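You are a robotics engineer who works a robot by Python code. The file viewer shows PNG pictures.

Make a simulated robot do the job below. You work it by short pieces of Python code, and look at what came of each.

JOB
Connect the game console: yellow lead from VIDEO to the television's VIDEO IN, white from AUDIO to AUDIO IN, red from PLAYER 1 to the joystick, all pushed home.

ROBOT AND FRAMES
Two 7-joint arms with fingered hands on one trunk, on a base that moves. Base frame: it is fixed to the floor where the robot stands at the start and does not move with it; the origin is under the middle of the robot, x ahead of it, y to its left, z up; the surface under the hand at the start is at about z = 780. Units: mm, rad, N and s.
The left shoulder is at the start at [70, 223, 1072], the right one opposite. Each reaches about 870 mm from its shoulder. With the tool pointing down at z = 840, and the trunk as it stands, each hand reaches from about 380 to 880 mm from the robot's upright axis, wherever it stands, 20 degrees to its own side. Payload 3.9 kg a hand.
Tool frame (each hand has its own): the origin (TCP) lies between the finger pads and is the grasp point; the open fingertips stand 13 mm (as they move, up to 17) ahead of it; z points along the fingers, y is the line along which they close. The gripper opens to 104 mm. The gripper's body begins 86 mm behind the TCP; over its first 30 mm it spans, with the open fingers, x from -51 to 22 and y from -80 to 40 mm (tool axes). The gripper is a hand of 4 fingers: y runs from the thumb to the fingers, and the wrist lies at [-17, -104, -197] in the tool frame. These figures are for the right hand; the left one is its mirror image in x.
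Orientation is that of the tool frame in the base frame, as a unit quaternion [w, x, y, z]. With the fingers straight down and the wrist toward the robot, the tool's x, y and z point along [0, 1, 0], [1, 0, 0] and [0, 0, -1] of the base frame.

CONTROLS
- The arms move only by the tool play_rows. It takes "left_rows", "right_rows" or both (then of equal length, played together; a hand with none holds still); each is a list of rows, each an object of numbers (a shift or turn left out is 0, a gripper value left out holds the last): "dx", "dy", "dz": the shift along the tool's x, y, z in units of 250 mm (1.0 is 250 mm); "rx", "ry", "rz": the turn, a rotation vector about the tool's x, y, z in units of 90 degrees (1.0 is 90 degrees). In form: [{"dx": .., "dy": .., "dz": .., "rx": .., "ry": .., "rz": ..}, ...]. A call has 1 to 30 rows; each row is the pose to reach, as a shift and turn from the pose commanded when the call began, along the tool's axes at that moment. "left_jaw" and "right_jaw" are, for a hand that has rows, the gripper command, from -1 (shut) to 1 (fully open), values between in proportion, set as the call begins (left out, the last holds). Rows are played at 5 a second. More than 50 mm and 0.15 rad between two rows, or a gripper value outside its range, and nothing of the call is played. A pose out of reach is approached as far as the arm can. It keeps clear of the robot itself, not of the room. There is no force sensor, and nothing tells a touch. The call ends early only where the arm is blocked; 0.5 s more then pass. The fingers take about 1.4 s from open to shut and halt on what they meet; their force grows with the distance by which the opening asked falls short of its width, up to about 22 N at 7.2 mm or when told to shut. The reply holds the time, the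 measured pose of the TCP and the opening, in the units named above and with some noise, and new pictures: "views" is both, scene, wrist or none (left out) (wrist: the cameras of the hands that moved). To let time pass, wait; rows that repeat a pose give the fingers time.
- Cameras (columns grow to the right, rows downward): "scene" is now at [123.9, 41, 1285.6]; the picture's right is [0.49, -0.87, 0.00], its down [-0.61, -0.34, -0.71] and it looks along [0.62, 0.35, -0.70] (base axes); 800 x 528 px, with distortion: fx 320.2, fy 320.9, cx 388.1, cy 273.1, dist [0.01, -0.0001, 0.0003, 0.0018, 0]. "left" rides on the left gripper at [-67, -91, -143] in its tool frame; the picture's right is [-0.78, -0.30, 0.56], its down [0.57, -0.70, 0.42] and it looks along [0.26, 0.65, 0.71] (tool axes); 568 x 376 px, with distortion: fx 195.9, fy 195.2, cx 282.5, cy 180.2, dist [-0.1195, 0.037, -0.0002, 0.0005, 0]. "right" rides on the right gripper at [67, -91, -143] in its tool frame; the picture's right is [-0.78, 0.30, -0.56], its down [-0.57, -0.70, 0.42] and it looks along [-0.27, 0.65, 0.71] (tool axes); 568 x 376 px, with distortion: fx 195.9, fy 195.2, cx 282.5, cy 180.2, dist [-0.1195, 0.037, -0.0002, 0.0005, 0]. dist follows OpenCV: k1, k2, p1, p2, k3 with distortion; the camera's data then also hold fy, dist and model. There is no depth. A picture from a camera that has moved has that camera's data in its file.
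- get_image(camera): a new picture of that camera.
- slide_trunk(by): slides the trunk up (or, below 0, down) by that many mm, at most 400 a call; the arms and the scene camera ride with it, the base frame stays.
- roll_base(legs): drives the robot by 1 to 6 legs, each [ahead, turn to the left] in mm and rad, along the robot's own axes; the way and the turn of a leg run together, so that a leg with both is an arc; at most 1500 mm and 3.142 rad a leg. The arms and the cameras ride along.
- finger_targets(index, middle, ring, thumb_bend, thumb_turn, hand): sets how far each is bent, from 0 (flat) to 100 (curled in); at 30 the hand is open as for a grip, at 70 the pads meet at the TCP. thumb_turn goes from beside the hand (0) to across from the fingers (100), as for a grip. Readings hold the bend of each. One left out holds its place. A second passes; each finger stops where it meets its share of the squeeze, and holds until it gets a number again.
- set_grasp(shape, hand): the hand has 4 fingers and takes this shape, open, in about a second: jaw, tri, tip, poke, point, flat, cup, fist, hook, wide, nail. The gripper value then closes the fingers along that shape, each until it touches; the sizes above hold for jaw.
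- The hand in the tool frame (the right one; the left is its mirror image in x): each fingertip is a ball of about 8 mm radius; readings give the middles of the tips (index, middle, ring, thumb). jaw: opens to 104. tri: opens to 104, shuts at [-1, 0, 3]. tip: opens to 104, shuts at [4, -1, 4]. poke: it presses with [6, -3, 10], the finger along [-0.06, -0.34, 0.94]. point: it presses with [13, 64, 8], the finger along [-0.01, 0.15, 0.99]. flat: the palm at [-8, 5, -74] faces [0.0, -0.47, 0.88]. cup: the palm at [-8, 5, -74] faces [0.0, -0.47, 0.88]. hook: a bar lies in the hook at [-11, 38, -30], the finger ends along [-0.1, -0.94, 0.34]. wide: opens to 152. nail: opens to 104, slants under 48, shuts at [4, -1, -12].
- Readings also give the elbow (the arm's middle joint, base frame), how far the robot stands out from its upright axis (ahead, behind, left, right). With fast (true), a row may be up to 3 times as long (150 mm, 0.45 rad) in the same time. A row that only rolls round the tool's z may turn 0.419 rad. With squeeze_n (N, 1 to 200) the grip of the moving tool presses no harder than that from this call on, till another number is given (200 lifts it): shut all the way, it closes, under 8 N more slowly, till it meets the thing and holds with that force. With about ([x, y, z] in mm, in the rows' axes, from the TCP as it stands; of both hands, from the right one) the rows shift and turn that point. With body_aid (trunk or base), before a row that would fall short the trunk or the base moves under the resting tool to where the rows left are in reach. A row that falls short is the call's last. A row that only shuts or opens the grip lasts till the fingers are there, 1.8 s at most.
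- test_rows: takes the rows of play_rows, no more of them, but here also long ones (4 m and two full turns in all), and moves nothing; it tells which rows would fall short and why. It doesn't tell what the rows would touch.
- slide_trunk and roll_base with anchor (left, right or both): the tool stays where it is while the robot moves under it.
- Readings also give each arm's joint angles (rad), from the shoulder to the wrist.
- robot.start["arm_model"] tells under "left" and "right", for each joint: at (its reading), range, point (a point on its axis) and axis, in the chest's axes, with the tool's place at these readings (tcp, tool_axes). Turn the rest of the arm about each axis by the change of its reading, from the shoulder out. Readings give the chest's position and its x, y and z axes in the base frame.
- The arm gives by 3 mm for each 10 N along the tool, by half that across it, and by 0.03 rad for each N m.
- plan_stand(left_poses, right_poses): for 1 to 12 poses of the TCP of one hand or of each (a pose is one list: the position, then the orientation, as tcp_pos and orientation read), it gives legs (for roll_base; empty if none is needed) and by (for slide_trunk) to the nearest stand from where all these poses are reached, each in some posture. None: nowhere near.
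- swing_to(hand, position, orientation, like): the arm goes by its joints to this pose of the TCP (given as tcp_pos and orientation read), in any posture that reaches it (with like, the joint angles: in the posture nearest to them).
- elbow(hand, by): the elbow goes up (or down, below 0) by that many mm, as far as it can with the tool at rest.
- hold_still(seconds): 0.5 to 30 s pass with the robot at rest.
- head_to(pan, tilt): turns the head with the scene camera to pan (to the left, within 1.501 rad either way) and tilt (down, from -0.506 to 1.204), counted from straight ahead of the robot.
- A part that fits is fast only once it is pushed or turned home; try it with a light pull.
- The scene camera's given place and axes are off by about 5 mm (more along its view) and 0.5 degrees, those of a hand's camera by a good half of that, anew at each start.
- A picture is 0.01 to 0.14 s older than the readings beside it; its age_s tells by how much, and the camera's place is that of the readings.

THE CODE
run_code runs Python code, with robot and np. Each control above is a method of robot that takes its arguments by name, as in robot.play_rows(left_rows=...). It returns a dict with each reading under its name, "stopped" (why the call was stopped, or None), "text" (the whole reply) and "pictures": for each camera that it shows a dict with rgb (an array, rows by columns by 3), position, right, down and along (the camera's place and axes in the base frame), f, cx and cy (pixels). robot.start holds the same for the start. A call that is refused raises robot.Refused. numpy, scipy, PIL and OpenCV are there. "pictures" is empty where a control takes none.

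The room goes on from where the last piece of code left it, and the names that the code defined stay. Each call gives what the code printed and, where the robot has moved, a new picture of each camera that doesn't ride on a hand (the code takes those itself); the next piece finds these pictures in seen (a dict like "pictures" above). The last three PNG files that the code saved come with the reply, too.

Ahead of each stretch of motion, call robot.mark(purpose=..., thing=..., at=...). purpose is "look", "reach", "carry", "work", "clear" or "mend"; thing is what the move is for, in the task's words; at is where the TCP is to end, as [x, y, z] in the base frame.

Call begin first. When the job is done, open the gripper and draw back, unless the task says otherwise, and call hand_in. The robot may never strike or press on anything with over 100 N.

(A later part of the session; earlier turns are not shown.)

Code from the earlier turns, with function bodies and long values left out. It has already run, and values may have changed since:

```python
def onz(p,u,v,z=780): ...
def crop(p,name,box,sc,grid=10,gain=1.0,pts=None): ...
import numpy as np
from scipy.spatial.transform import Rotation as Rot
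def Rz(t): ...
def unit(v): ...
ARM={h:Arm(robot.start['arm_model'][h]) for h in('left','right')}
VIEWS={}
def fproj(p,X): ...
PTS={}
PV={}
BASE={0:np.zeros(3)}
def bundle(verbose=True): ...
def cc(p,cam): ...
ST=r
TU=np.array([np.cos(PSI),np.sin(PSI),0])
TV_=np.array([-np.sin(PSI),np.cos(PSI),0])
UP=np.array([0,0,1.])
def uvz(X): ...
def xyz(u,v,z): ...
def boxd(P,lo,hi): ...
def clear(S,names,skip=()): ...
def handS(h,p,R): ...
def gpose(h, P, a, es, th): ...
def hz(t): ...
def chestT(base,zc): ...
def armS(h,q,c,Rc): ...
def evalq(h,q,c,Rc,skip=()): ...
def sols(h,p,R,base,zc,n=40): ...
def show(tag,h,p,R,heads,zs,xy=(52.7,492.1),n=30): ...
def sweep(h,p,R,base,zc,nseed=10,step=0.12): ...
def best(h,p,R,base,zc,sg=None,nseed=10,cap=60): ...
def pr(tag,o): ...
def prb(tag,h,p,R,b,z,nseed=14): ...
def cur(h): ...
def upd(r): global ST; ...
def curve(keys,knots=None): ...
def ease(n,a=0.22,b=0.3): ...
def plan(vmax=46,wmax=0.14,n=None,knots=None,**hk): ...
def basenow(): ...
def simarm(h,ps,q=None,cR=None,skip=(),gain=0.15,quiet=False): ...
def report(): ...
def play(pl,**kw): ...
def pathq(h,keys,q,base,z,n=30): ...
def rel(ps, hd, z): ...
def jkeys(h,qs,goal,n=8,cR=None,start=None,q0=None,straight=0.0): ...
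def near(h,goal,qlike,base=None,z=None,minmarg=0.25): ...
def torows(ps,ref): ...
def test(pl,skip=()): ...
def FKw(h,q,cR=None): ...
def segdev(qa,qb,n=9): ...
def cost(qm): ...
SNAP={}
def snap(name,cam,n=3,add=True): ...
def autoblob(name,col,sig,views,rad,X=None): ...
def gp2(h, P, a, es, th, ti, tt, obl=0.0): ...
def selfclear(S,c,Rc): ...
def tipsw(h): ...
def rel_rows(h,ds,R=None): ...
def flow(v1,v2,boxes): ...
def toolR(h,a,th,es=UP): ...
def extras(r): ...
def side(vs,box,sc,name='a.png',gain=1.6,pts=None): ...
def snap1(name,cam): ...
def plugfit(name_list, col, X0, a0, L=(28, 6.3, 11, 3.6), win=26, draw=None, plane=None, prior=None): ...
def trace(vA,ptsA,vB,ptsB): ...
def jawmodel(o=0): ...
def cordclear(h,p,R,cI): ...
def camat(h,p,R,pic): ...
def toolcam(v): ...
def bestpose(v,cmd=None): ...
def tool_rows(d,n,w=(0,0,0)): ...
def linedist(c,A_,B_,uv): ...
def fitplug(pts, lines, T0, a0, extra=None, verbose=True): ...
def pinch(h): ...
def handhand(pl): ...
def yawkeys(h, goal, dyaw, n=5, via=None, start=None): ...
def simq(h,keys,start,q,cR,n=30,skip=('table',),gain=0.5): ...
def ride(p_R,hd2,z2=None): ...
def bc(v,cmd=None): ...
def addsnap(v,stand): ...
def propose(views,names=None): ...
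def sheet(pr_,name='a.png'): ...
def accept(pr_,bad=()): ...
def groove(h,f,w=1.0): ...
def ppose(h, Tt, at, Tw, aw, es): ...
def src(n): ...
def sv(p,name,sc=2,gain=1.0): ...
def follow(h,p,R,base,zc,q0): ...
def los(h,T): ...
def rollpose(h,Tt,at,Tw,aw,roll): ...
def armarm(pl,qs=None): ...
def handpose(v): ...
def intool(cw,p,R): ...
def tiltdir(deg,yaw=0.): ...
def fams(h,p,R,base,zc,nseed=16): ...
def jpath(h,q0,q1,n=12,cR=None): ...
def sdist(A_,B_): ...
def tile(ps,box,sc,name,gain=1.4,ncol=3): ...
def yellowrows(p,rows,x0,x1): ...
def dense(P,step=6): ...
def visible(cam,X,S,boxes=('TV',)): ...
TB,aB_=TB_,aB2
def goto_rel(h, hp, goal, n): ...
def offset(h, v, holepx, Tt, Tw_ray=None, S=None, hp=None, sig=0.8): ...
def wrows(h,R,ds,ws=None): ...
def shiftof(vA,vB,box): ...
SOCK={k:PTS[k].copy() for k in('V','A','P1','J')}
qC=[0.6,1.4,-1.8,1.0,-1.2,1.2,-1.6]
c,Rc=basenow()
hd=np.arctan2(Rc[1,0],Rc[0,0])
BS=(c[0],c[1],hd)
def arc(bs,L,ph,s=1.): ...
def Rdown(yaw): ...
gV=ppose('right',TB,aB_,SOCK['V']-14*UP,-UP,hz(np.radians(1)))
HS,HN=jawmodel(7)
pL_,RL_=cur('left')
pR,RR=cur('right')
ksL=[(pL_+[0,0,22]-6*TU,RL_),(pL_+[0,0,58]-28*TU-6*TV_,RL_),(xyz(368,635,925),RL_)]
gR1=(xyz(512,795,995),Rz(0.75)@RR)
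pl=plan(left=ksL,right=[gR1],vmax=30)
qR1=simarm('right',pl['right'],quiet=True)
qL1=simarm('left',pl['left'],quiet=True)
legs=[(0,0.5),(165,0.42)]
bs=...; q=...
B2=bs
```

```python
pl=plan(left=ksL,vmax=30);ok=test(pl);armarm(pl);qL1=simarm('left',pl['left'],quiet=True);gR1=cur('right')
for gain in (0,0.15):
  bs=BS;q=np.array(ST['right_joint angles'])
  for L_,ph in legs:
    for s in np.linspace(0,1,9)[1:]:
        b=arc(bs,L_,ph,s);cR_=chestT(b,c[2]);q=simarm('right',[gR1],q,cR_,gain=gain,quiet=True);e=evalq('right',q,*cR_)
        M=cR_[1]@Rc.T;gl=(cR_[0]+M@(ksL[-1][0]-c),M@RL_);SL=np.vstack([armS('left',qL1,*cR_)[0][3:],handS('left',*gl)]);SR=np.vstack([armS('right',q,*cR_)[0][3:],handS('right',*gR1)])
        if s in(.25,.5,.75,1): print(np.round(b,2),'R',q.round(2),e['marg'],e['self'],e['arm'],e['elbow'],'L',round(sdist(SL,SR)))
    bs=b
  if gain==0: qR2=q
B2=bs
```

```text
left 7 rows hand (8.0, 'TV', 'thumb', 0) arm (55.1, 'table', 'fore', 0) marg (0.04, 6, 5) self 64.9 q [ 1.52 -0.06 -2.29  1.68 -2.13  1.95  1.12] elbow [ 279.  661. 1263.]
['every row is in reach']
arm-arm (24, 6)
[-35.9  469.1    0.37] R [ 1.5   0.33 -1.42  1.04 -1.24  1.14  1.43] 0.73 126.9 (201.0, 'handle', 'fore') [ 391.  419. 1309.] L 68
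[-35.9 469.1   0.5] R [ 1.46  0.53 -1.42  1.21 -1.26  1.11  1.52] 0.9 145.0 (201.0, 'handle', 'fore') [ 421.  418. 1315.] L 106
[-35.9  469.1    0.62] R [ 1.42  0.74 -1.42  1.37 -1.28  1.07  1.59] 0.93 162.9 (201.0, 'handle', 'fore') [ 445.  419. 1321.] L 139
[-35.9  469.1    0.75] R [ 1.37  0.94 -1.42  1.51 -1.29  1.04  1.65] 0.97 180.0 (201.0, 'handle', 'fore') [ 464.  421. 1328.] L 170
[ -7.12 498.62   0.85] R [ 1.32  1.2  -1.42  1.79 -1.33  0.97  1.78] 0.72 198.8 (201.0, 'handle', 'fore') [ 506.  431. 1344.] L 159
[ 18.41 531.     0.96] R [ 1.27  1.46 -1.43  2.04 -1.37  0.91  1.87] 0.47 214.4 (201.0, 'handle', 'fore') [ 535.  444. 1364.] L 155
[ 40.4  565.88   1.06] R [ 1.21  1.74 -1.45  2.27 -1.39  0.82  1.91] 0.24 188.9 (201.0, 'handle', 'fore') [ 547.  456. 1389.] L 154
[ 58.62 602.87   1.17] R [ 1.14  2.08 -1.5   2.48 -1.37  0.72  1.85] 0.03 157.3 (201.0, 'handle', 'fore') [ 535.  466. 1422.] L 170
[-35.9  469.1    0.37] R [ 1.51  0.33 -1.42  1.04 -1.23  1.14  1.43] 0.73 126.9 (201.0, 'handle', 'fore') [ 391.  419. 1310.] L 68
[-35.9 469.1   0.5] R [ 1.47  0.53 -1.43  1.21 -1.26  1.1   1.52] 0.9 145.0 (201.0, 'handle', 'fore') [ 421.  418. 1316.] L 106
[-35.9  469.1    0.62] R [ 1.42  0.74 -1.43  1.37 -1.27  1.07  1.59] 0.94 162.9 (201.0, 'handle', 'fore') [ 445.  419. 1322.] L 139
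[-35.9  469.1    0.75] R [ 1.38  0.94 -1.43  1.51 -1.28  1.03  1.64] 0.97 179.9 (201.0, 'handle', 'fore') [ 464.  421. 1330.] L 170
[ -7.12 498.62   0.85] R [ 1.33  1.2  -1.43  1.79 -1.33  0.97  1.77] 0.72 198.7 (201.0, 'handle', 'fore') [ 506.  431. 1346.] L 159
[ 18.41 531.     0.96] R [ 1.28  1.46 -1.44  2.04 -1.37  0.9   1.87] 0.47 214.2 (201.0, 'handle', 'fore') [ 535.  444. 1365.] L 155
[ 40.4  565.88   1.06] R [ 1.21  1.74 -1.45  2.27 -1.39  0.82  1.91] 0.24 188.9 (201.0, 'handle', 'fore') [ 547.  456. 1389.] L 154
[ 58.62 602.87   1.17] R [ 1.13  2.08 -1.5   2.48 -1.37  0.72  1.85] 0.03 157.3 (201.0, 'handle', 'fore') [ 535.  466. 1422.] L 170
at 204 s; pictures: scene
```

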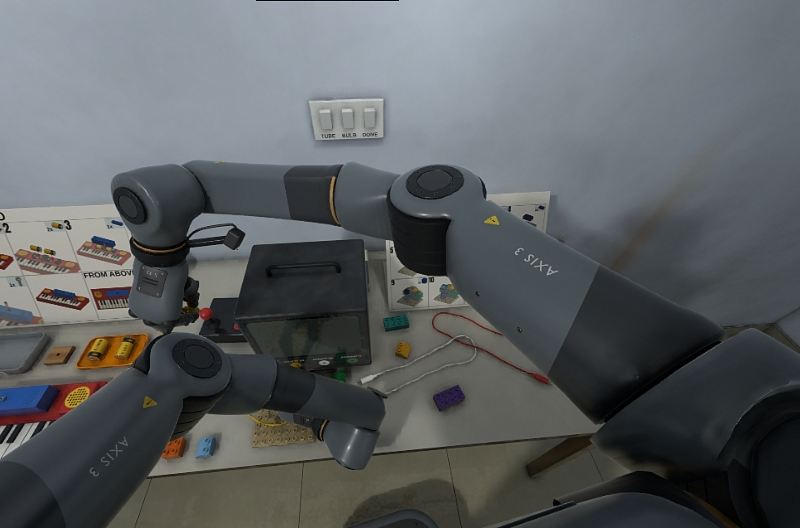

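```python
HS,HN=jawmodel(2)
def simbase(legs,h='right',bs=None,g=None,q=None,z=None):
    bs=bs or BS;g=g or cur(h);q=np.array(ST[h+'_joint angles']) if q is None else q
    for L_,ph in legs:
        for s in np.linspace(0,1,9)[1:]:
            b=arc(bs,L_,ph,s);q=simarm(h,[g],q,chestT(b,z or c[2]),gain=0,quiet=True)
        bs=b
    return bs,q
def chanpath(S_,yaw,back=30,start=None,Tt=None,at=None):
    Tt=TB if Tt is None else Tt;at=aB_ if at is None else at
    p0,R0=start or cur('right');gI=ppose('right',Tt,at,S_,-UP,hz(np.radians(yaw)));L_=gI[1]@los('right',Tt);g=(gI[0]-back*L_,gI[1]);vg=uvz(g[0])[1]
    P=[p0,xyz(590,800,1000),xyz(700,790,945),xyz(745,max(725,vg+55),905),g[0]];w=Rot.from_matrix(g[1]@R0.T).as_rotvec()
    return [(P[i],Rot.from_rotvec(w*s).as_matrix()@R0) for i,s in zip((1,2,3,4),(0.4,0.85,1,1))],gI
ksR,gI=chanpath(SOCK['V'],0);print(gI[1]@los('right',TB),uvz(ksR[-1][0]))
for legs in ([(0,0.5),(124,0.315)],[(0,0.55),(125,0.35)],[(0,0.65),(135,0.3)],[(0,0.4),(130,0.5)]):
    b,q=simbase(legs);print(np.round(b,2),q.round(2));print(simq('right',ksR+[(gI[0]-14*UP,gI[1])],cur('right'),q,chestT(b,c[2]),skip=('cons',),gain=0)[1])
cv=curve([cur('right')]+ksR)
for s in np.linspace(0,1,14): x=cv(s);print(uvz(x[0]).round(),clear(handS('right',*x),HN))
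```

```text
[-0.38 -0.58 -0.72] [760.29 639.78 875.32]
[ 40.56 566.07   1.06] [ 1.21  1.75 -1.45  2.27 -1.39  0.82  1.91]
fails 0 right 30 rows hand (4.7, 'wall', 'cam', 27) arm (14.7, 'TV', 'fore', 29) marg (0.14, 6, 21) self 167.9 q [ 1.02  1.   -1.84  0.74 -1.48  1.58 -0.68] elbow [ 545.  612. 1243.]
[ 34.33 571.73   1.15] [ 1.15  1.94 -1.46  2.33 -1.33  0.77  1.83]
fails 0 right 30 rows hand (4.7, 'wall', 'cam', 27) arm (15.9, 'TV', 'fore', 29) marg (0.17, 6, 21) self 185.4 q [ 0.95  1.14 -1.82  0.81 -1.46  1.54 -0.68] elbow [ 547.  622. 1253.]
[ 31.53 585.47   1.2 ] [ 1.1   2.1  -1.49  2.4  -1.28  0.72  1.73]
fails 0 right 30 rows hand (4.7, 'wall', 'cam', 27) arm (17.3, 'TV', 'fore', 29) marg (0.12, 4, 0) self 184.6 q [ 0.9   1.24 -1.82  0.88 -1.44  1.5  -0.67] elbow [ 550.  632. 1263.]
[ 44.51 569.53   1.15] [ 1.17  1.91 -1.48  2.35 -1.36  0.77  1.88]
fails 0 right 30 rows hand (4.7, 'wall', 'cam', 27) arm (17.5, 'TV', 'fore', 29) marg (0.16, 4, 0) self 181.2 q [ 0.96  1.15 -1.83  0.86 -1.46  1.54 -0.64] elbow [ 558.  618. 1257.]
[ 476.  775. 1059.] (54.6, 'TV', 'index')
[ 502.  784. 1045.] (52.1, 'TV', 'index')
[ 528.  792. 1032.] (51.2, 'TV', 'index')
[ 553.  798. 1019.] (47.0, 'TV', 'index')
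[ 577.  800. 1007.] (42.1, 'TV', 'index')
[600. 799. 995.] (35.4, 'TV', 'index')
[621. 798. 985.] (29.5, 'TV', 'index')
[641. 796. 976.] (25.6, 'TV', 'index')
[661. 794. 967.] (23.4, 'TV', 'index')
[683. 792. 955.] (22.0, 'TV', 'index')
[708. 786. 940.] (25.5, 'TV', 'mid')
[736. 745. 915.] (19.6, 'TV', 'ring')
[753. 697. 893.] (12.0, 'wall', 'cam')
[760. 640. 875.] (4.6, 'wall', 'cam')
at 204 s; pictures: none, as the robot has not moved
```

```python
for legs in ([(0,0.4),(130,0.5)],[(0,0.35),(130,0.6)]):
 b,q=simbase(legs);print(np.round(b,2),q.round(2))
 for zc in (1311,1370):
  for yaw in (-1,2):
    for tl in (0,3):
        aw=unit(-UP+np.tan(np.radians(tl))*TV_)
        g=ppose('right',TB,aB_,SOCK['V']-14*UP,aw,hz(np.radians(yaw)));A=ARM['right'];c_,R_=chestT(b,zc)
        o=follow('right',*g,b,zc,[0.96,1.15,-1.83,0.86,-1.46,1.54,-0.64]);qq,ok=A.ik(R_.T@(g[0]-c_),R_.T@g[1],np.array([0.96,1.15,-1.83,0.86,-1.46,1.54,-0.64]),40)
        print(zc,yaw,tl,clear(handS('right',*g),HN,('cons',)),evalq('right',qq,c_,R_)['arm'],end=' best');pr('',o[:1])
```

```text
[ 44.51 569.53   1.15] [ 1.17  1.91 -1.48  2.35 -1.36  0.77  1.88]
1311 -1 0 (15.2, 'wall', 'cam') (19.1, 'TV', 'fore') best (20.2, 'TV', 'fore') 200.4 0.5 3 [ 1.06  1.12 -2.06  0.86 -1.28  1.47 -0.65] [ 557.  634. 1267.]
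1311 -1 3 (15.2, 'wall', 'cam') (22.3, 'TV', 'fore') best (23.1, 'TV', 'fore') 205.1 0.57 6 [ 1.04  1.18 -1.99  0.91 -1.32  1.44 -0.64] [ 562.  618. 1273.]
1311 2 0 (21.5, 'wall', 'cam') (14.2, 'TV', 'fore') best (15.5, 'TV', 'fore') 201.1 0.49 3 [ 1.08  1.13 -2.07  0.89 -1.32  1.45 -0.66] [ 558.  634. 1271.]
1311 2 3 (21.5, 'wall', 'cam') (17.7, 'TV', 'fore') best (18.5, 'TV', 'fore') 205.7 0.57 3 [ 1.05  1.19 -2.    0.95 -1.36  1.42 -0.65] [ 562.  618. 1277.]
1370 -1 0 (15.2, 'wall', 'cam') (16.9, 'TV', 'fore') best (17.7, 'TV', 'fore') 180.7 0.51 3 [ 0.91  0.92 -2.05  0.55 -1.2   1.44 -0.74] [ 531.  652. 1264.]
1370 -1 3 (15.2, 'wall', 'cam') (20.5, 'TV', 'fore') best (21.1, 'TV', 'fore') 188.0 0.59 3 [ 0.9   0.99 -1.98  0.64 -1.25  1.39 -0.72] [ 540.  639. 1275.]
1370 2 0 (21.5, 'wall', 'cam') (12.5, 'TV', 'fore') best (13.3, 'TV', 'fore') 183.1 0.56 3 [ 0.91  0.94 -2.    0.6  -1.29  1.42 -0.73] [ 534.  649. 1268.]
1370 2 3 (21.5, 'wall', 'cam') (16.2, 'TV', 'fore') best (16.7, 'TV', 'fore') 190.0 0.62 6 [ 0.9   1.01 -1.93  0.68 -1.34  1.38 -0.72] [ 543.  635. 1278.]
[ 44.14 569.07   1.2 ] [ 1.15  2.01 -1.5   2.38 -1.34  0.74  1.85]
1311 -1 0 (15.2, 'wall', 'cam') (20.0, 'TV', 'fore') best (21.1, 'TV', 'fore') 206.1 0.5 3 [ 1.04  1.19 -2.06  0.89 -1.27  1.45 -0.65] [ 559.  640. 1272.]
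1311 -1 3 (15.2, 'wall', 'cam') (23.1, 'TV', 'fore') best (23.8, 'TV', 'fore') 210.4 0.58 3 [ 1.01  1.25 -1.99  0.95 -1.31  1.42 -0.64] [ 563.  624. 1278.]
1311 2 0 (21.5, 'wall', 'cam') (15.1, 'TV', 'fore') best (16.1, 'TV', 'fore') 207.3 0.55 3 [ 1.02  1.21 -2.01  0.93 -1.34  1.45 -0.65] [ 560.  635. 1274.]
1311 2 3 (21.5, 'wall', 'cam') (18.4, 'TV', 'fore') best (19.2, 'TV', 'fore') 210.9 0.57 3 [ 1.02  1.26 -2.    0.99 -1.34  1.4  -0.65] [ 564.  624. 1282.]
1370 -1 0 (15.2, 'wall', 'cam') (18.1, 'TV', 'fore') best (18.9, 'TV', 'fore') 188.7 0.57 4 [ 0.87  1.   -1.99  0.6  -1.24  1.42 -0.72] [ 537.  655. 1269.]
1370 -1 3 (15.2, 'wall', 'cam') (21.5, 'TV', 'fore') best (22.0, 'TV', 'fore') 195.3 0.63 6 [ 0.85  1.06 -1.92  0.68 -1.28  1.38 -0.71] [ 545.  641. 1279.]
1370 2 0 (21.5, 'wall', 'cam') (13.8, 'TV', 'fore') best (14.6, 'TV', 'fore') 190.5 0.56 3 [ 0.89  1.01 -2.    0.65 -1.27  1.4  -0.72] [ 539.  654. 1275.]
1370 2 3 (21.5, 'wall', 'cam') (17.2, 'TV', 'fore') best (17.8, 'TV', 'fore') 196.8 0.64 3 [ 0.87  1.08 -1.93  0.73 -1.32  1.36 -0.71] [ 547.  640. 1284.]
at 204 s; pictures: none, as the robot has not moved
```

```python
robot.mark(purpose='clear',thing="yellow plug in VIDEO IN",at=[float(x) for x in ksL[-1][0].round()])
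p0,R0=cur('left');pl=plan(left=ksL,vmax=26);pl['left']=[(p0,R0),(p0+[0,0,1.5],R0)]+pl['left']
r=play(pl,left_jaw=-0.55);report()
pS=snap('S59','scene',3,add=False);pL=snap('L59','left',3,add=False);pR=snap('R59','right',3,add=False)
sv(pL,'l.png',2,1.2);sv(pR,'r.png',2,1.2)
```

```text
left err [-3.26 -2.03 -1.6 ] mrad [-3.22 -1.92 -2.36]
["left joints allow a turn about the tool's z of: [0.175, -2.094]"]
left [314.8 659.4 923.4] w 24.6 q [ 1.46 -0.01 -2.25  1.69 -2.21  2.01  1.08] elbow [279.8, 676.2, 1251.2] arm (166.2, 'table', 'fore') hand (100.0, 'plate', 'ring')
right [ 414.6  810.1 1058.9] w 0.3 q [ 1.55  0.1  -1.41  0.83 -1.21  1.18  1.33] elbow [354.0, 425.4, 1306.2] arm (203.2, 'handle', 'fore') hand (55.0, 'TV', 'index')
t 207.4 chest [-37.2, 468.5, 1312.3] [-36.1, 468.0, 0.245]
at 207 s; pictures: scene, l.png, r.png
```

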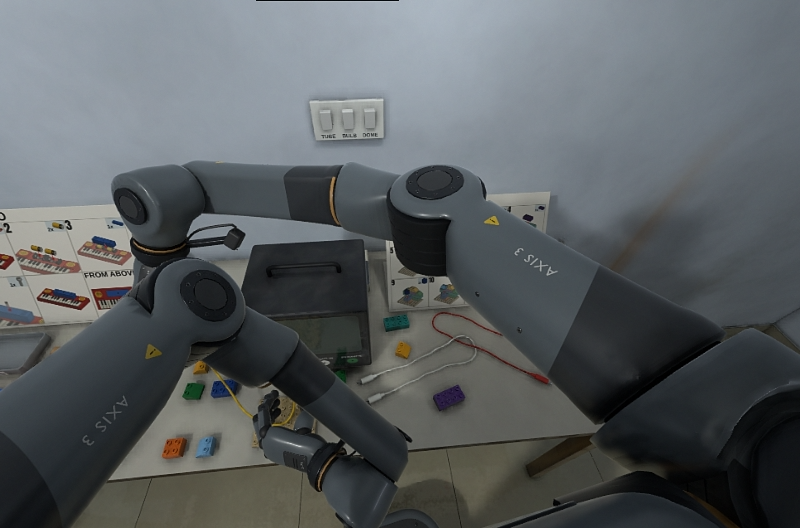

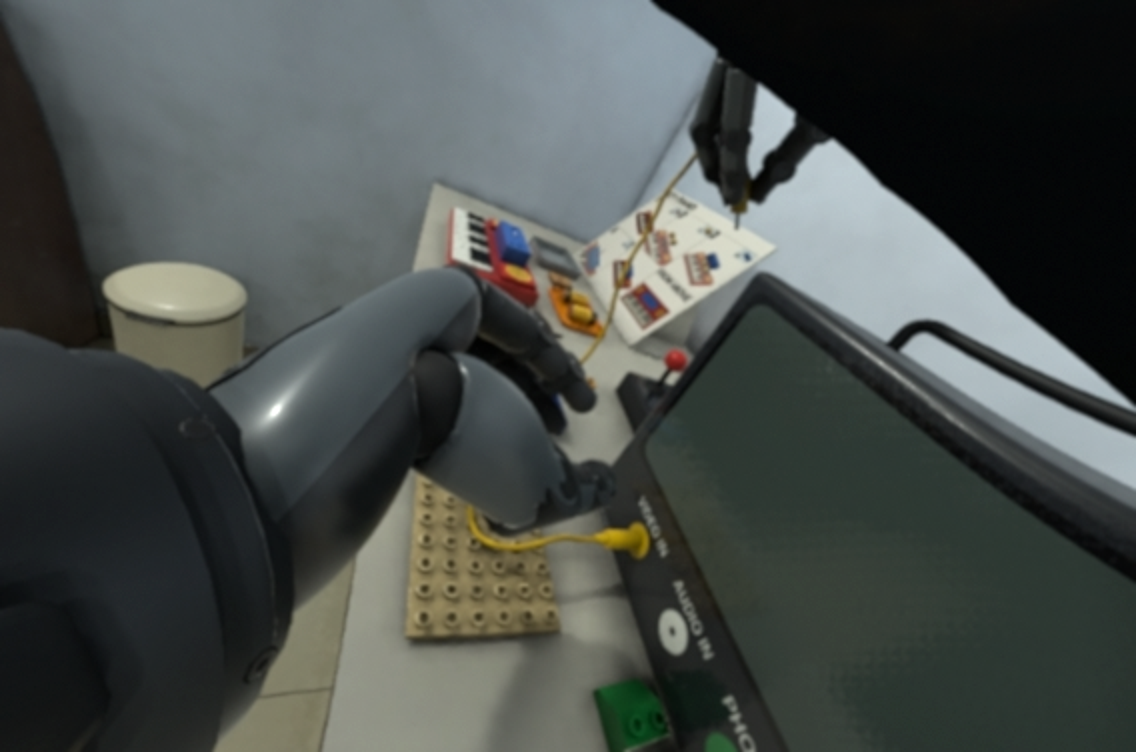

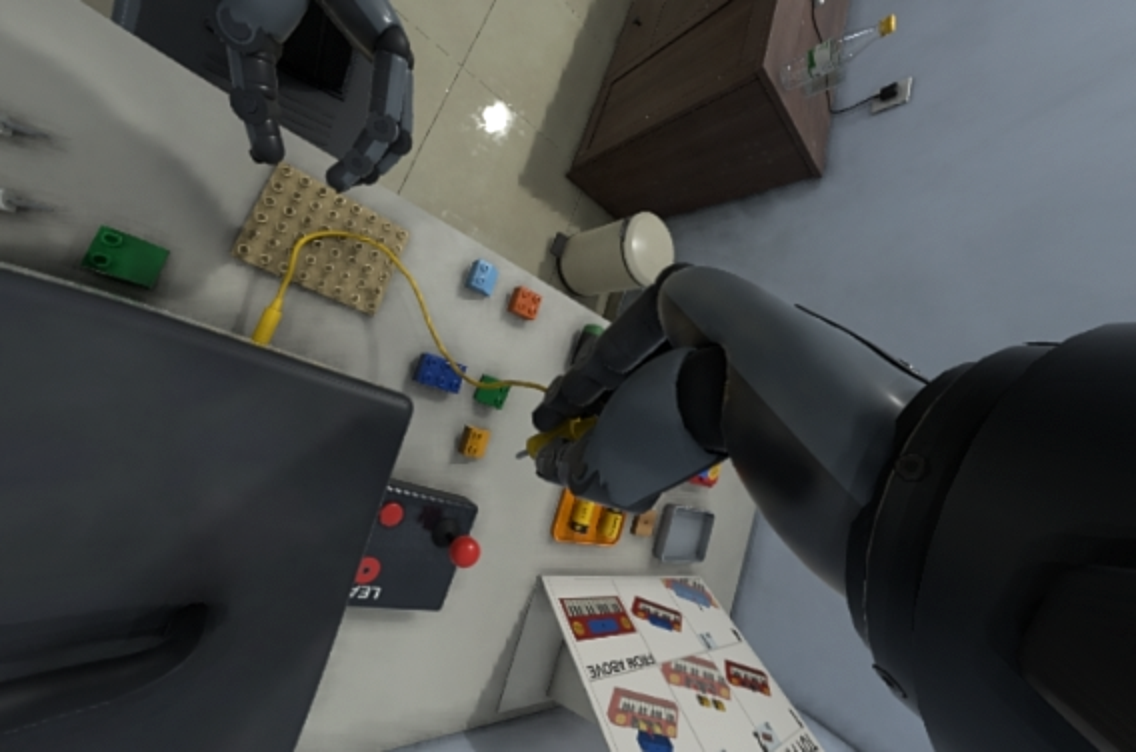

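```python
robot.mark(purpose='carry',thing="yellow lead to the console's VIDEO",at=[float(x) for x in cur('right')[0].round()])
r=upd(robot.roll_base(legs=[[0,0.4],[130,0.5]],anchor='right'));print(r['stopped']);report()
print([l for l in r['text'].split('\n') if not l.startswith(('left_','right_'))])
```

```text
None
left [115.3 963.4 923.1] w 24.6 q [ 1.46 -0.01 -2.25  1.69 -2.21  2.01  1.08] elbow [79.3, 942.7, 1253.3] arm (167.3, 'table', 'fore') hand (151.7, 'table', 'thumb')
right [ 415.8  808.  1059.6] w 0.3 q [ 1.14  1.9  -1.44  2.34 -1.36  0.78  1.89] elbow [541.0, 458.7, 1404.9] arm (200.5, 'handle', 'fore') hand (53.4, 'TV', 'index')
t 215.7 chest [43.5, 567.0, 1311.2] [40.9, 569.0, 1.139]
['time: 215.7', 'trunk travel left (down, up): [-765.0, 175.0]', 'robot x, y, heading: [40.9, 569.0, 1.139]', 'stands out: [422.0, 239.0, 298.0, 575.0]', 'chest position: [43.5, 567.0, 1311.2]', 'chest axes: [[0.419, 0.908, 0.0003], [-0.908, 0.419, 0.0002], [0.0001, -0.0004, 1.0]]', 'head pan, tilt: [-0.251, 0.848]']
at 216 s; pictures: scene
```

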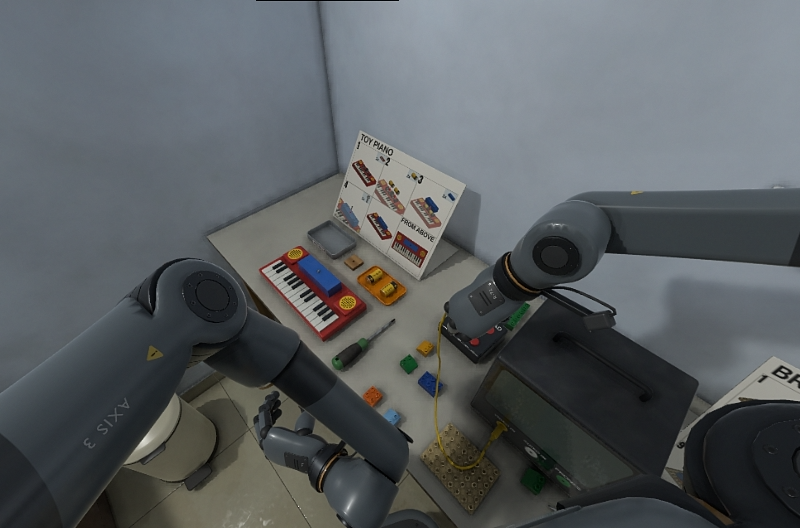

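```python
simarm.__defaults__=(None,None,(),0.0,False)
pS=snap('S60','scene',3,add=False);pR=snap('R60','right',3,add=False)
for v in ['S60','R60']: addsnap(v,6)
pp_=propose(['S60','R60']);sheet(pp_,'c.png')
for v,n,u,w,sg,rp in pp_: print(v,n,(np.array([u,w])-fproj(cc(VIEWS[v]['p'],VIEWS[v]['cam']),PTS[n])).round(1),end='; ')
c,Rc=basenow();hd=np.arctan2(Rc[1,0],Rc[0,0]);BS=(c[0],c[1],hd)
awV=unit(-UP+np.tan(np.radians(2))*TV_)
gI=ppose('right',TB,aB_,SOCK['V'],awV,hz(np.radians(0.5)));gP=(gI[0]+22*UP,gI[1])
p0,R0=cur('right');w=Rot.from_matrix(gP[1]@R0.T).as_rotvec();print(w)
P=[xyz(590,806,1000),xyz(700,800,945),xyz(748,735,905),gP[0]]
ksR=[(P[i],Rot.from_rotvec(w*s).as_matrix()@R0) for i,s in enumerate((0.4,0.85,1,1))]
pl=plan(right=ksR,vmax=30);ok=test(pl)
q=None
for i,x in enumerate(pl['right']):
    q=simarm('right',[x],q,quiet=True)
    if i%2==1: print(i,uvz(x[0]).round(),clear(handS('right',*x),HN),evalq('right',q,c,Rc)['arm'],q.round(2))
```

```text
S60 AIN [1.6 1.5]; S60 ybr [0.9 0.7]; S60 bbr [-0.5  0.4]; S60 gbr [1.  0.8]; S60 obr [1.  1.5]; R60 J [2.2 0.6]; R60 AIN [0.5 1.3]; R60 knob [-0.1  0.2]; R60 ybr [-0.1 -0.2]; R60 bbr [-1.6  0.5]; R60 gbr [-0.4  0.3]; R60 obr [-0.5 -0.3]; [-0.53  0.32  1.9 ]
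right 35 rows hand (15.8, 'wall', 'cam', 28) arm (42.4, 'TV', 'fore', 34) marg (0.18, 6, 23) self 183.1 q [ 1.02  1.27 -1.79  1.02 -1.49  1.56 -0.62] elbow [ 566.  593. 1287.]
['every row is in reach']
1 [ 484.  777. 1056.] (51.9, 'TV', 'index') (195.7, 'handle', 'fore') [ 1.14  1.88 -1.45  2.3  -1.31  0.8   1.78]
3 [ 497.  782. 1049.] (51.9, 'TV', 'index') (187.2, 'handle', 'fore') [ 1.12  1.84 -1.46  2.21 -1.23  0.84  1.61]
5 [ 517.  790. 1038.] (53.8, 'TV', 'index') (179.6, 'handle', 'fore') [ 1.11  1.77 -1.47  2.08 -1.14  0.92  1.39]
7 [ 541.  798. 1026.] (52.0, 'TV', 'index') (175.5, 'handle', 'fore') [ 1.1   1.68 -1.48  1.92 -1.07  1.05  1.16]
9 [ 564.  804. 1013.] (49.3, 'TV', 'index') (171.3, 'handle', 'fore') [ 1.1   1.58 -1.48  1.76 -1.04  1.18  0.96]
11 [ 587.  806. 1002.] (44.7, 'TV', 'index') (168.6, 'handle', 'fore') [ 1.1   1.5  -1.49  1.61 -1.03  1.31  0.77]
13 [608. 805. 991.] (38.7, 'TV', 'index') (156.1, 'wall', 'fore') [ 1.11  1.42 -1.51  1.46 -1.05  1.43  0.59]
15 [627. 805. 982.] (34.4, 'TV', 'index') (137.5, 'wall', 'fore') [ 1.13  1.33 -1.53  1.32 -1.09  1.55  0.41]
17 [646. 804. 973.] (31.7, 'TV', 'index') (122.6, 'wall', 'fore') [ 1.15  1.24 -1.56  1.17 -1.14  1.66  0.22]
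19 [666. 802. 964.] (30.7, 'TV', 'index') (109.9, 'wall', 'fore') [ 1.17  1.15 -1.6   1.02 -1.21  1.74  0.02]
21 [688. 801. 952.] (31.3, 'TV', 'index') (97.7, 'wall', 'fore') [ 1.18  1.05 -1.64  0.85 -1.29  1.8  -0.2 ]
23 [715. 791. 935.] (33.0, 'TV', 'mid') (83.4, 'wall', 'fore') [ 1.18  0.95 -1.7   0.67 -1.37  1.82 -0.46]
25 [745. 748. 911.] (19.9, 'wall', 'cam') (69.8, 'wall', 'fore') [ 1.14  0.96 -1.76  0.65 -1.46  1.76 -0.67]
27 [750. 709. 895.] (16.3, 'wall', 'cam') (66.3, 'wall', 'fore') [ 1.1   1.06 -1.77  0.77 -1.47  1.7  -0.66]
29 [750. 673. 886.] (15.9, 'wall', 'cam') (60.5, 'TV', 'fore') [ 1.06  1.15 -1.78  0.87 -1.48  1.64 -0.64]
31 [749. 645. 880.] (16.9, 'wall', 'cam') (47.7, 'TV', 'fore') [ 1.04  1.22 -1.79  0.95 -1.48  1.6  -0.63]
33 [748. 627. 876.] (18.0, 'wall', 'cam') (43.1, 'TV', 'fore') [ 1.02  1.26 -1.79  1.   -1.49  1.57 -0.62]
at 222 s; pictures: scene, c.png
```

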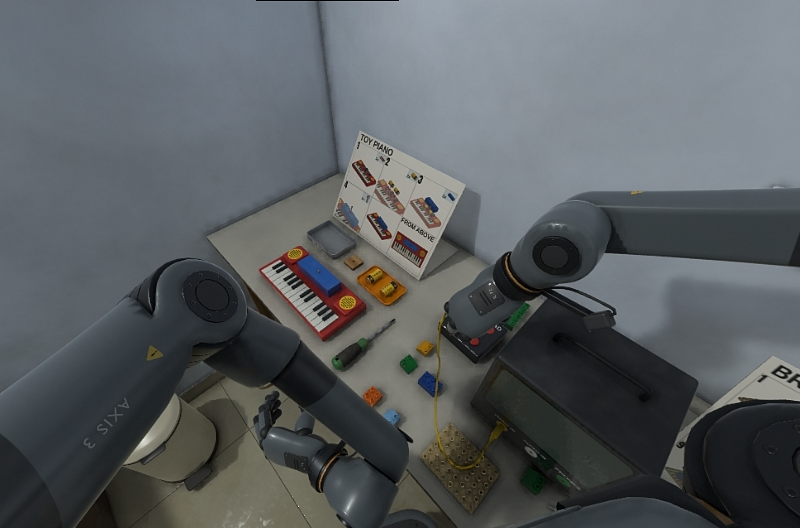

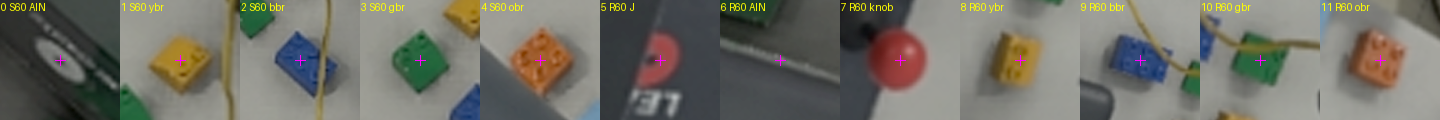

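```python
ksA=[(xyz(590,806,1000),Rot.from_rotvec(w*0.45).as_matrix()@R0),(xyz(690,802,950),Rot.from_rotvec(w*0.85).as_matrix()@R0),(xyz(738,770,918),gP[1])]
pl=plan(right=ksA,vmax=30)
if test(pl):
    robot.mark(purpose='carry',thing="yellow lead to the console's VIDEO",at=[float(x) for x in gP[0].round()])
    r=play(pl);report();print(ST['right_fingertips'])
    pS=snap('S61','scene',3,add=False);pR=snap('R61','right',4,add=False);sv(pR,'r.png',2,1.2);crop(pS,'s.png',(380,170,760,520),3,20,1.3)
```

```text
right 19 rows hand (24.5, 'TV', 'ring', 16) arm (78.0, 'wall', 'fore', 18) marg (0.18, 6, 14) self 180.3 q [ 1.16  0.91 -1.75  0.6  -1.47  1.79 -0.68] elbow [ 528.  696. 1264.]
['every row is in reach']
right err [-0.78 -0.89  0.2 ] mrad [1.22 1.41 0.12]
["right joints allow a turn about the tool's z of: [0.349, -2.269]"]
left [115.6 963.7 922.9] w 24.6 q [ 1.46 -0.01 -2.25  1.68 -2.21  2.    1.08] elbow [79.3, 942.7, 1253.3] arm (167.0, 'table', 'fore') hand (151.4, 'table', 'thumb')
right [675.8 823.6 918.2] w 0.3 q [ 1.15  0.91 -1.73  0.6  -1.48  1.79 -0.68] elbow [525.4, 693.5, 1261.8] arm (78.1, 'wall', 'fore') hand (26.0, 'TV', 'ring')
t 230.1 chest [44.0, 567.7, 1313.3] [40.9, 569.0, 1.139]
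[[6.4, 2.5, 3.9], [-10.8, 8.8, 5.9], [-29.2, -1.1, -0.9], [-6.1, -14.3, 2.5]]
at 230 s; pictures: scene, r.png, s.png
```

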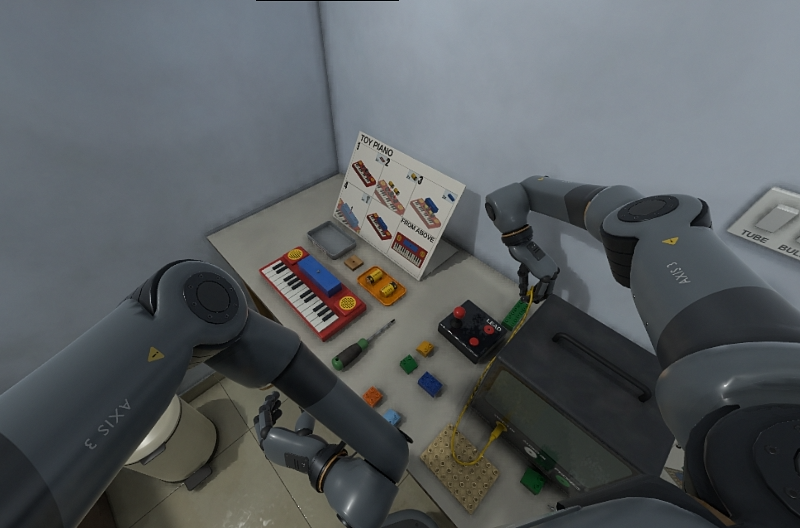

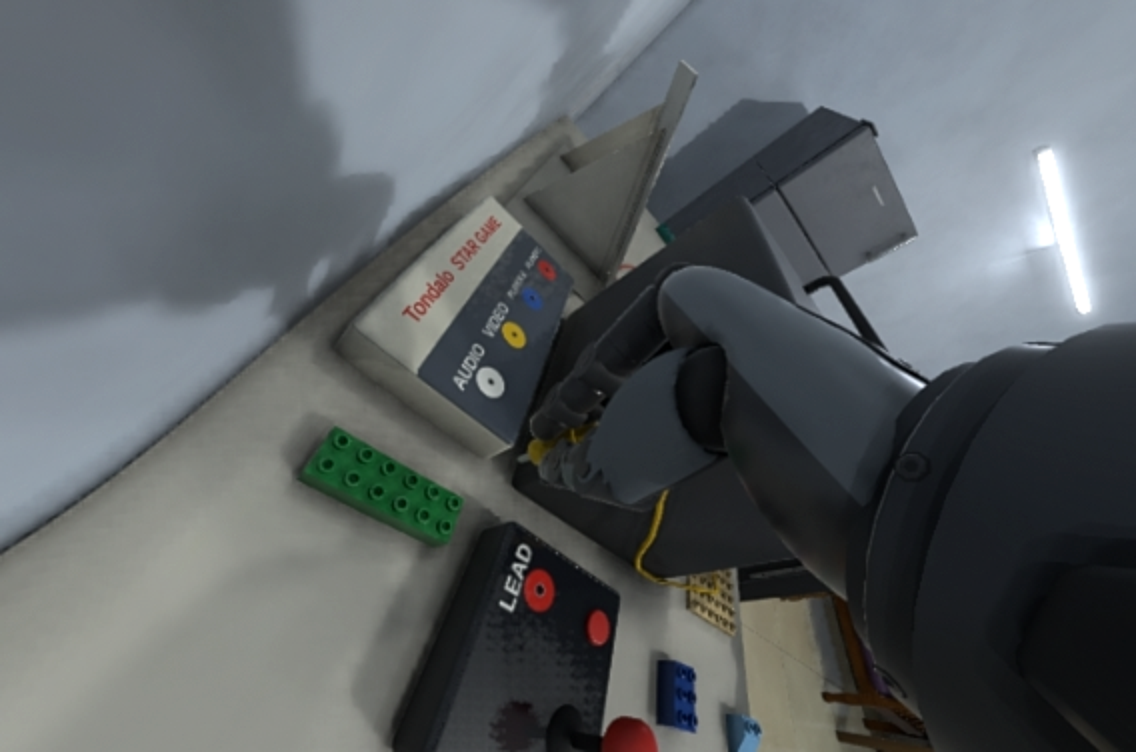

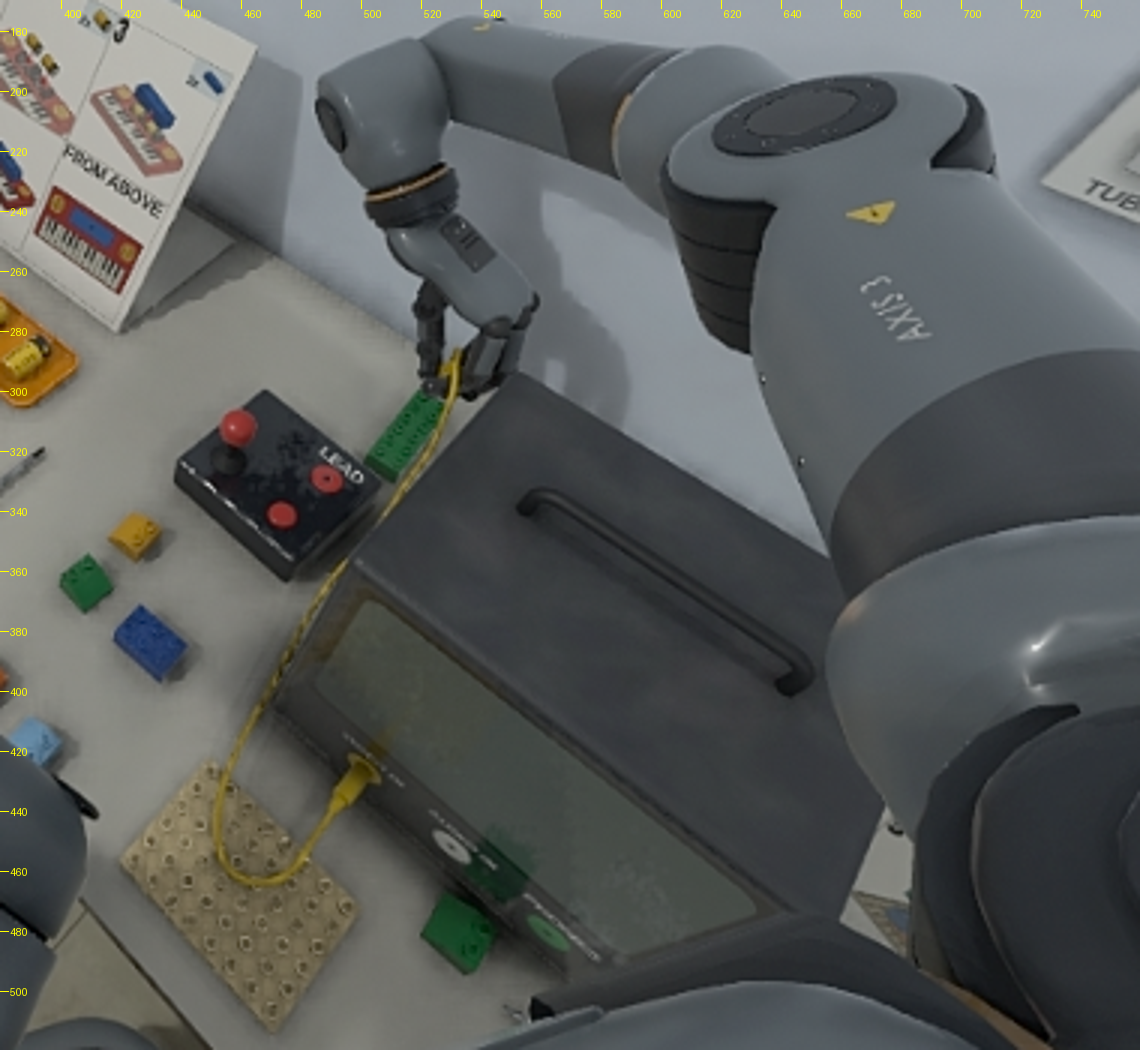

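```python
print(SNAP['R60']['st']['right_fingertips'],SNAP['R59']['st']['right_fingertips'])
side(['R59','R61'],(250,195,305,245),13,'a.png',1.8);crop(pS,'b.png',(510,265,560,315),18,5,1.6)
for v in ['S61','R61']: addsnap(v,6)
accept(pp_,bad=(0,2,5,6,9,10))
pp_=propose(['S61','R61']);sheet(pp_,'c.png')
```

```text
[[7.3, 6.1, 5.5], [-10.8, 8.8, 5.9], [-29.2, -1.1, -0.9], [-3.6, -12.0, 2.9]] [[7.1, 7.1, 5.0], [-11.1, 8.1, 3.8], [-29.0, -1.9, -1.5], [-2.7, -12.2, 1.4]]
at 230 s; pictures: a.png, b.png, c.png
```

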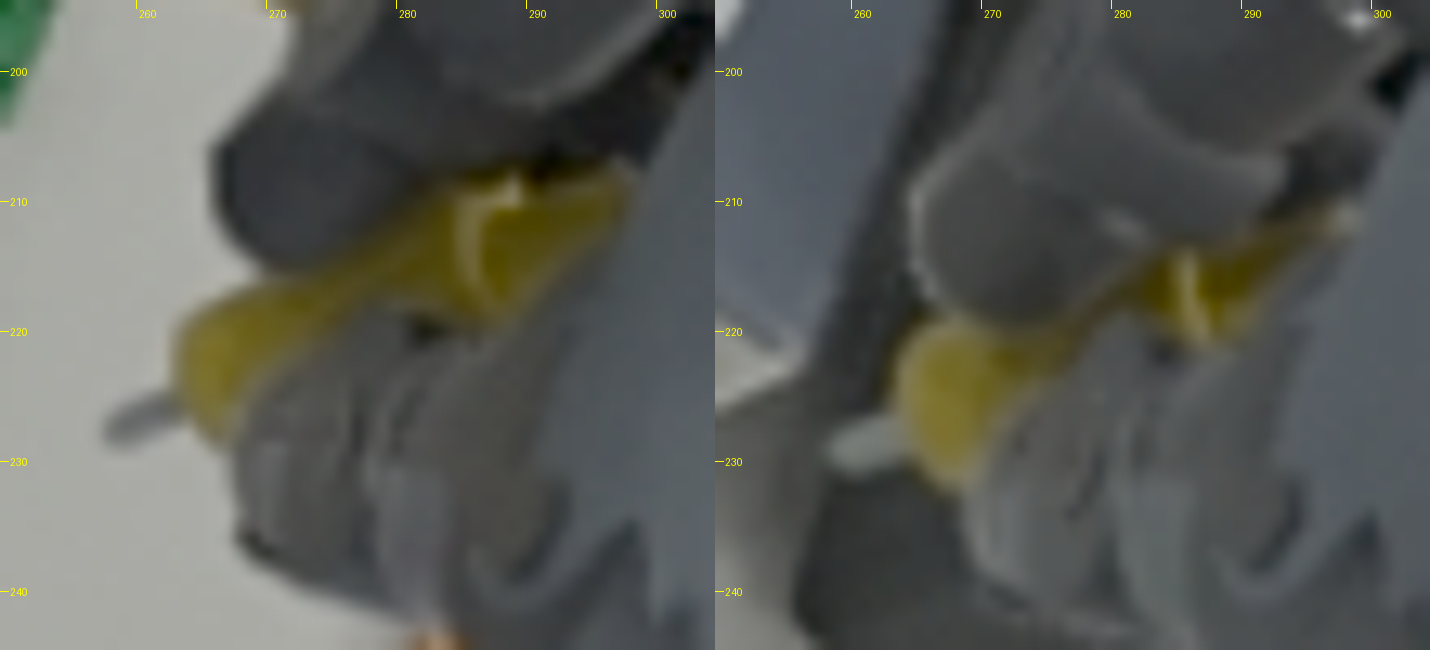

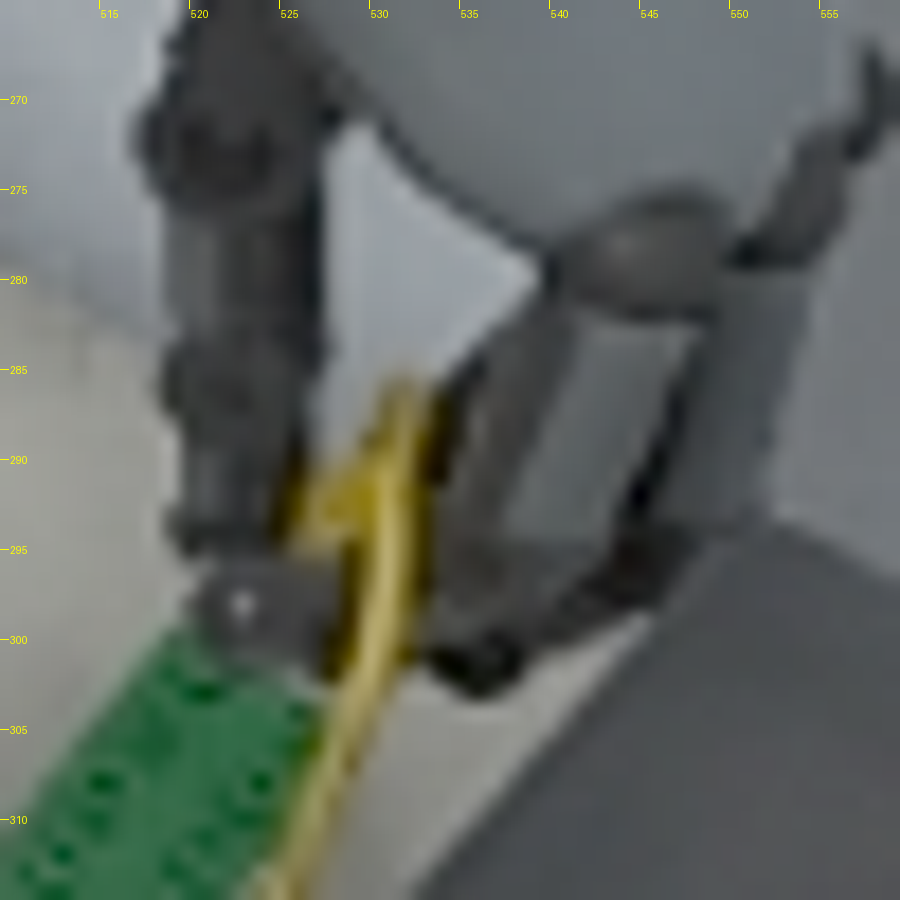

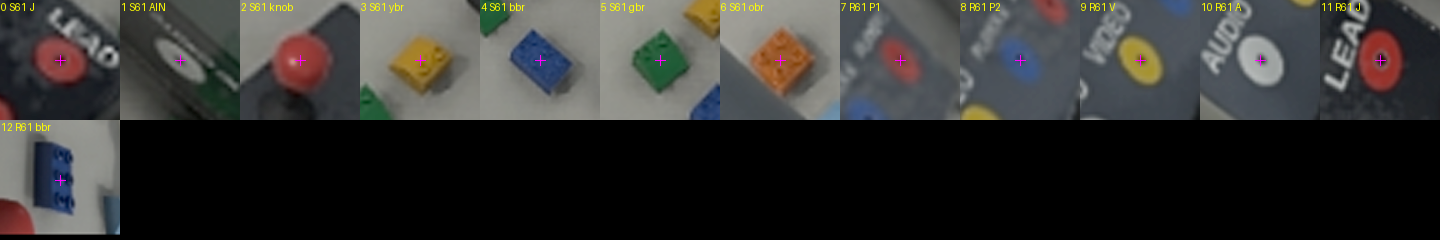

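```python
accept(pp_,bad=(12,));bundle(False);SOCK={k:PTS[k].copy() for k in('V','A','P1','J')};print({k:uvz(v).round(1) for k,v in SOCK.items()},BASE[6],PV['R61'])
def circ(ft):
    P=np.array(ft)[[0,1,3],:2];A_=2*(P[1:]-P[0]);b=(P[1:]**2).sum(1)-(P[0]**2).sum();x=np.linalg.solve(A_,b);return x,np.linalg.norm(x-P[0])
tr=toolcam('R61');x0,_=circ(SNAP['R51']['st']['right_fingertips']);x1,_=circ(ST['right_fingertips'])
def atz(T,a,z=4.): return (T-a*(T[2]-z)/a[2])[:2]
P0=atz(TB,aB_)+(x1-x0)*0.85
TB1,aB1=fitplug([(tr,0,(258.3,230.2),.5),(tr,14,(267.3,225.7),.7),(tr,42,(288,215.5),1.)],[(tr,(261.5,228.7),.3)],TB,aB_,lambda T,a:list((atz(T,a)-P0)/0.7)+list((a-aB_)/0.04))
hp=handpose('R61');pc,Rcur=cur('right');print(hp[0]-pc)
cR61=VIEWS['R61']['c'];print('wall foot',[uvz(onz(cR61,*p,780)).round() for p in [(0,277),(60,229),(140,168),(210,110)]])
```

```text
{'V': array([745.4, 623.1, 821.6]), 'A': array([745.5, 683.6, 821.9]), 'P1': array([745.5, 503.2, 822. ]), 'J': array([652.1, 798.5, 819.9])} [-1.38  2.41 -2.59] [ 0.02 -0.35  0.29  0.35 -0.35 -0.24]
tip [ 1.3  -7.19 33.36] a [ 0.14 -0.18  0.97] res [ 0.1  0.   0.2  0.3  0.1  0.6 -0.   0.8  0.6  0.4  0.1 -0. ] sd [0.53 0.65 1.06 1.41 1.07]
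[ 0.8  -0.65 -0.77]
wall foot [array([872., 867., 780.]), array([877., 829., 780.]), array([873., 731., 780.]), array([874., 536., 780.])]
at 230 s; pictures: none, as the robot has not moved
```

```python
TB,aB_=TB1,aB1;off=hp[0]-pc
gI=ppose('right',TB,aB_,SOCK['V'],awV,hz(np.radians(1)));gP=(gI[0]+7*UP-off,gI[1])
ksB=[(xyz(746,700,898),gP[1]),(gP[0]+xyz(0,18,14),gP[1]),gP]
pl=plan(right=ksB,vmax=28)
if test(pl):
    r=play(pl);report();print(ST['right_fingertips'])
    pR=snap('R62','right',3,add=False);sv(pR,'r.png',2,1.2)
    crop(pR,'a.png',(235,205,290,255),18,5,1.6,pts=[fproj(bc('R62'),SOCK['V']-off),fproj(toolcam('R62'),TB)])
```

```text
right 8 rows hand (16.7, 'wall', 'cam', 6) arm (34.6, 'TV', 'fore', 7) marg (0.23, 6, 0) self 183.7 q [ 0.98  1.24 -1.77  0.96 -1.5   1.55 -0.65] elbow [ 564.  597. 1276.]
['every row is in reach']
right err [-0.71  0.84 -2.18] mrad [-2.56 -2.56 -3.06]
["right joints allow a turn about the tool's z of: [0.873, -2.094]"]
left [115.6 963.8 923. ] w 24.6 q [ 1.46 -0.01 -2.25  1.68 -2.21  2.    1.08] elbow [79.3, 942.7, 1253.3] arm (167.1, 'table', 'fore') hand (151.5, 'table', 'thumb')
right [697.5 678.1 861.1] w 0.3 q [ 0.96  1.22 -1.76  0.95 -1.5   1.55 -0.65] elbow [563.5, 600.1, 1274.7] arm (31.1, 'TV', 'fore') hand (17.3, 'wall', 'cam')
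t 232.8 chest [44.0, 567.7, 1313.3] [40.9, 569.0, 1.139]
[[6.4, 2.5, 3.9], [-10.8, 8.8, 5.9], [-29.2, -1.1, -0.9], [-6.1, -14.3, 2.5]]
at 233 s; pictures: scene, r.png, a.png
```

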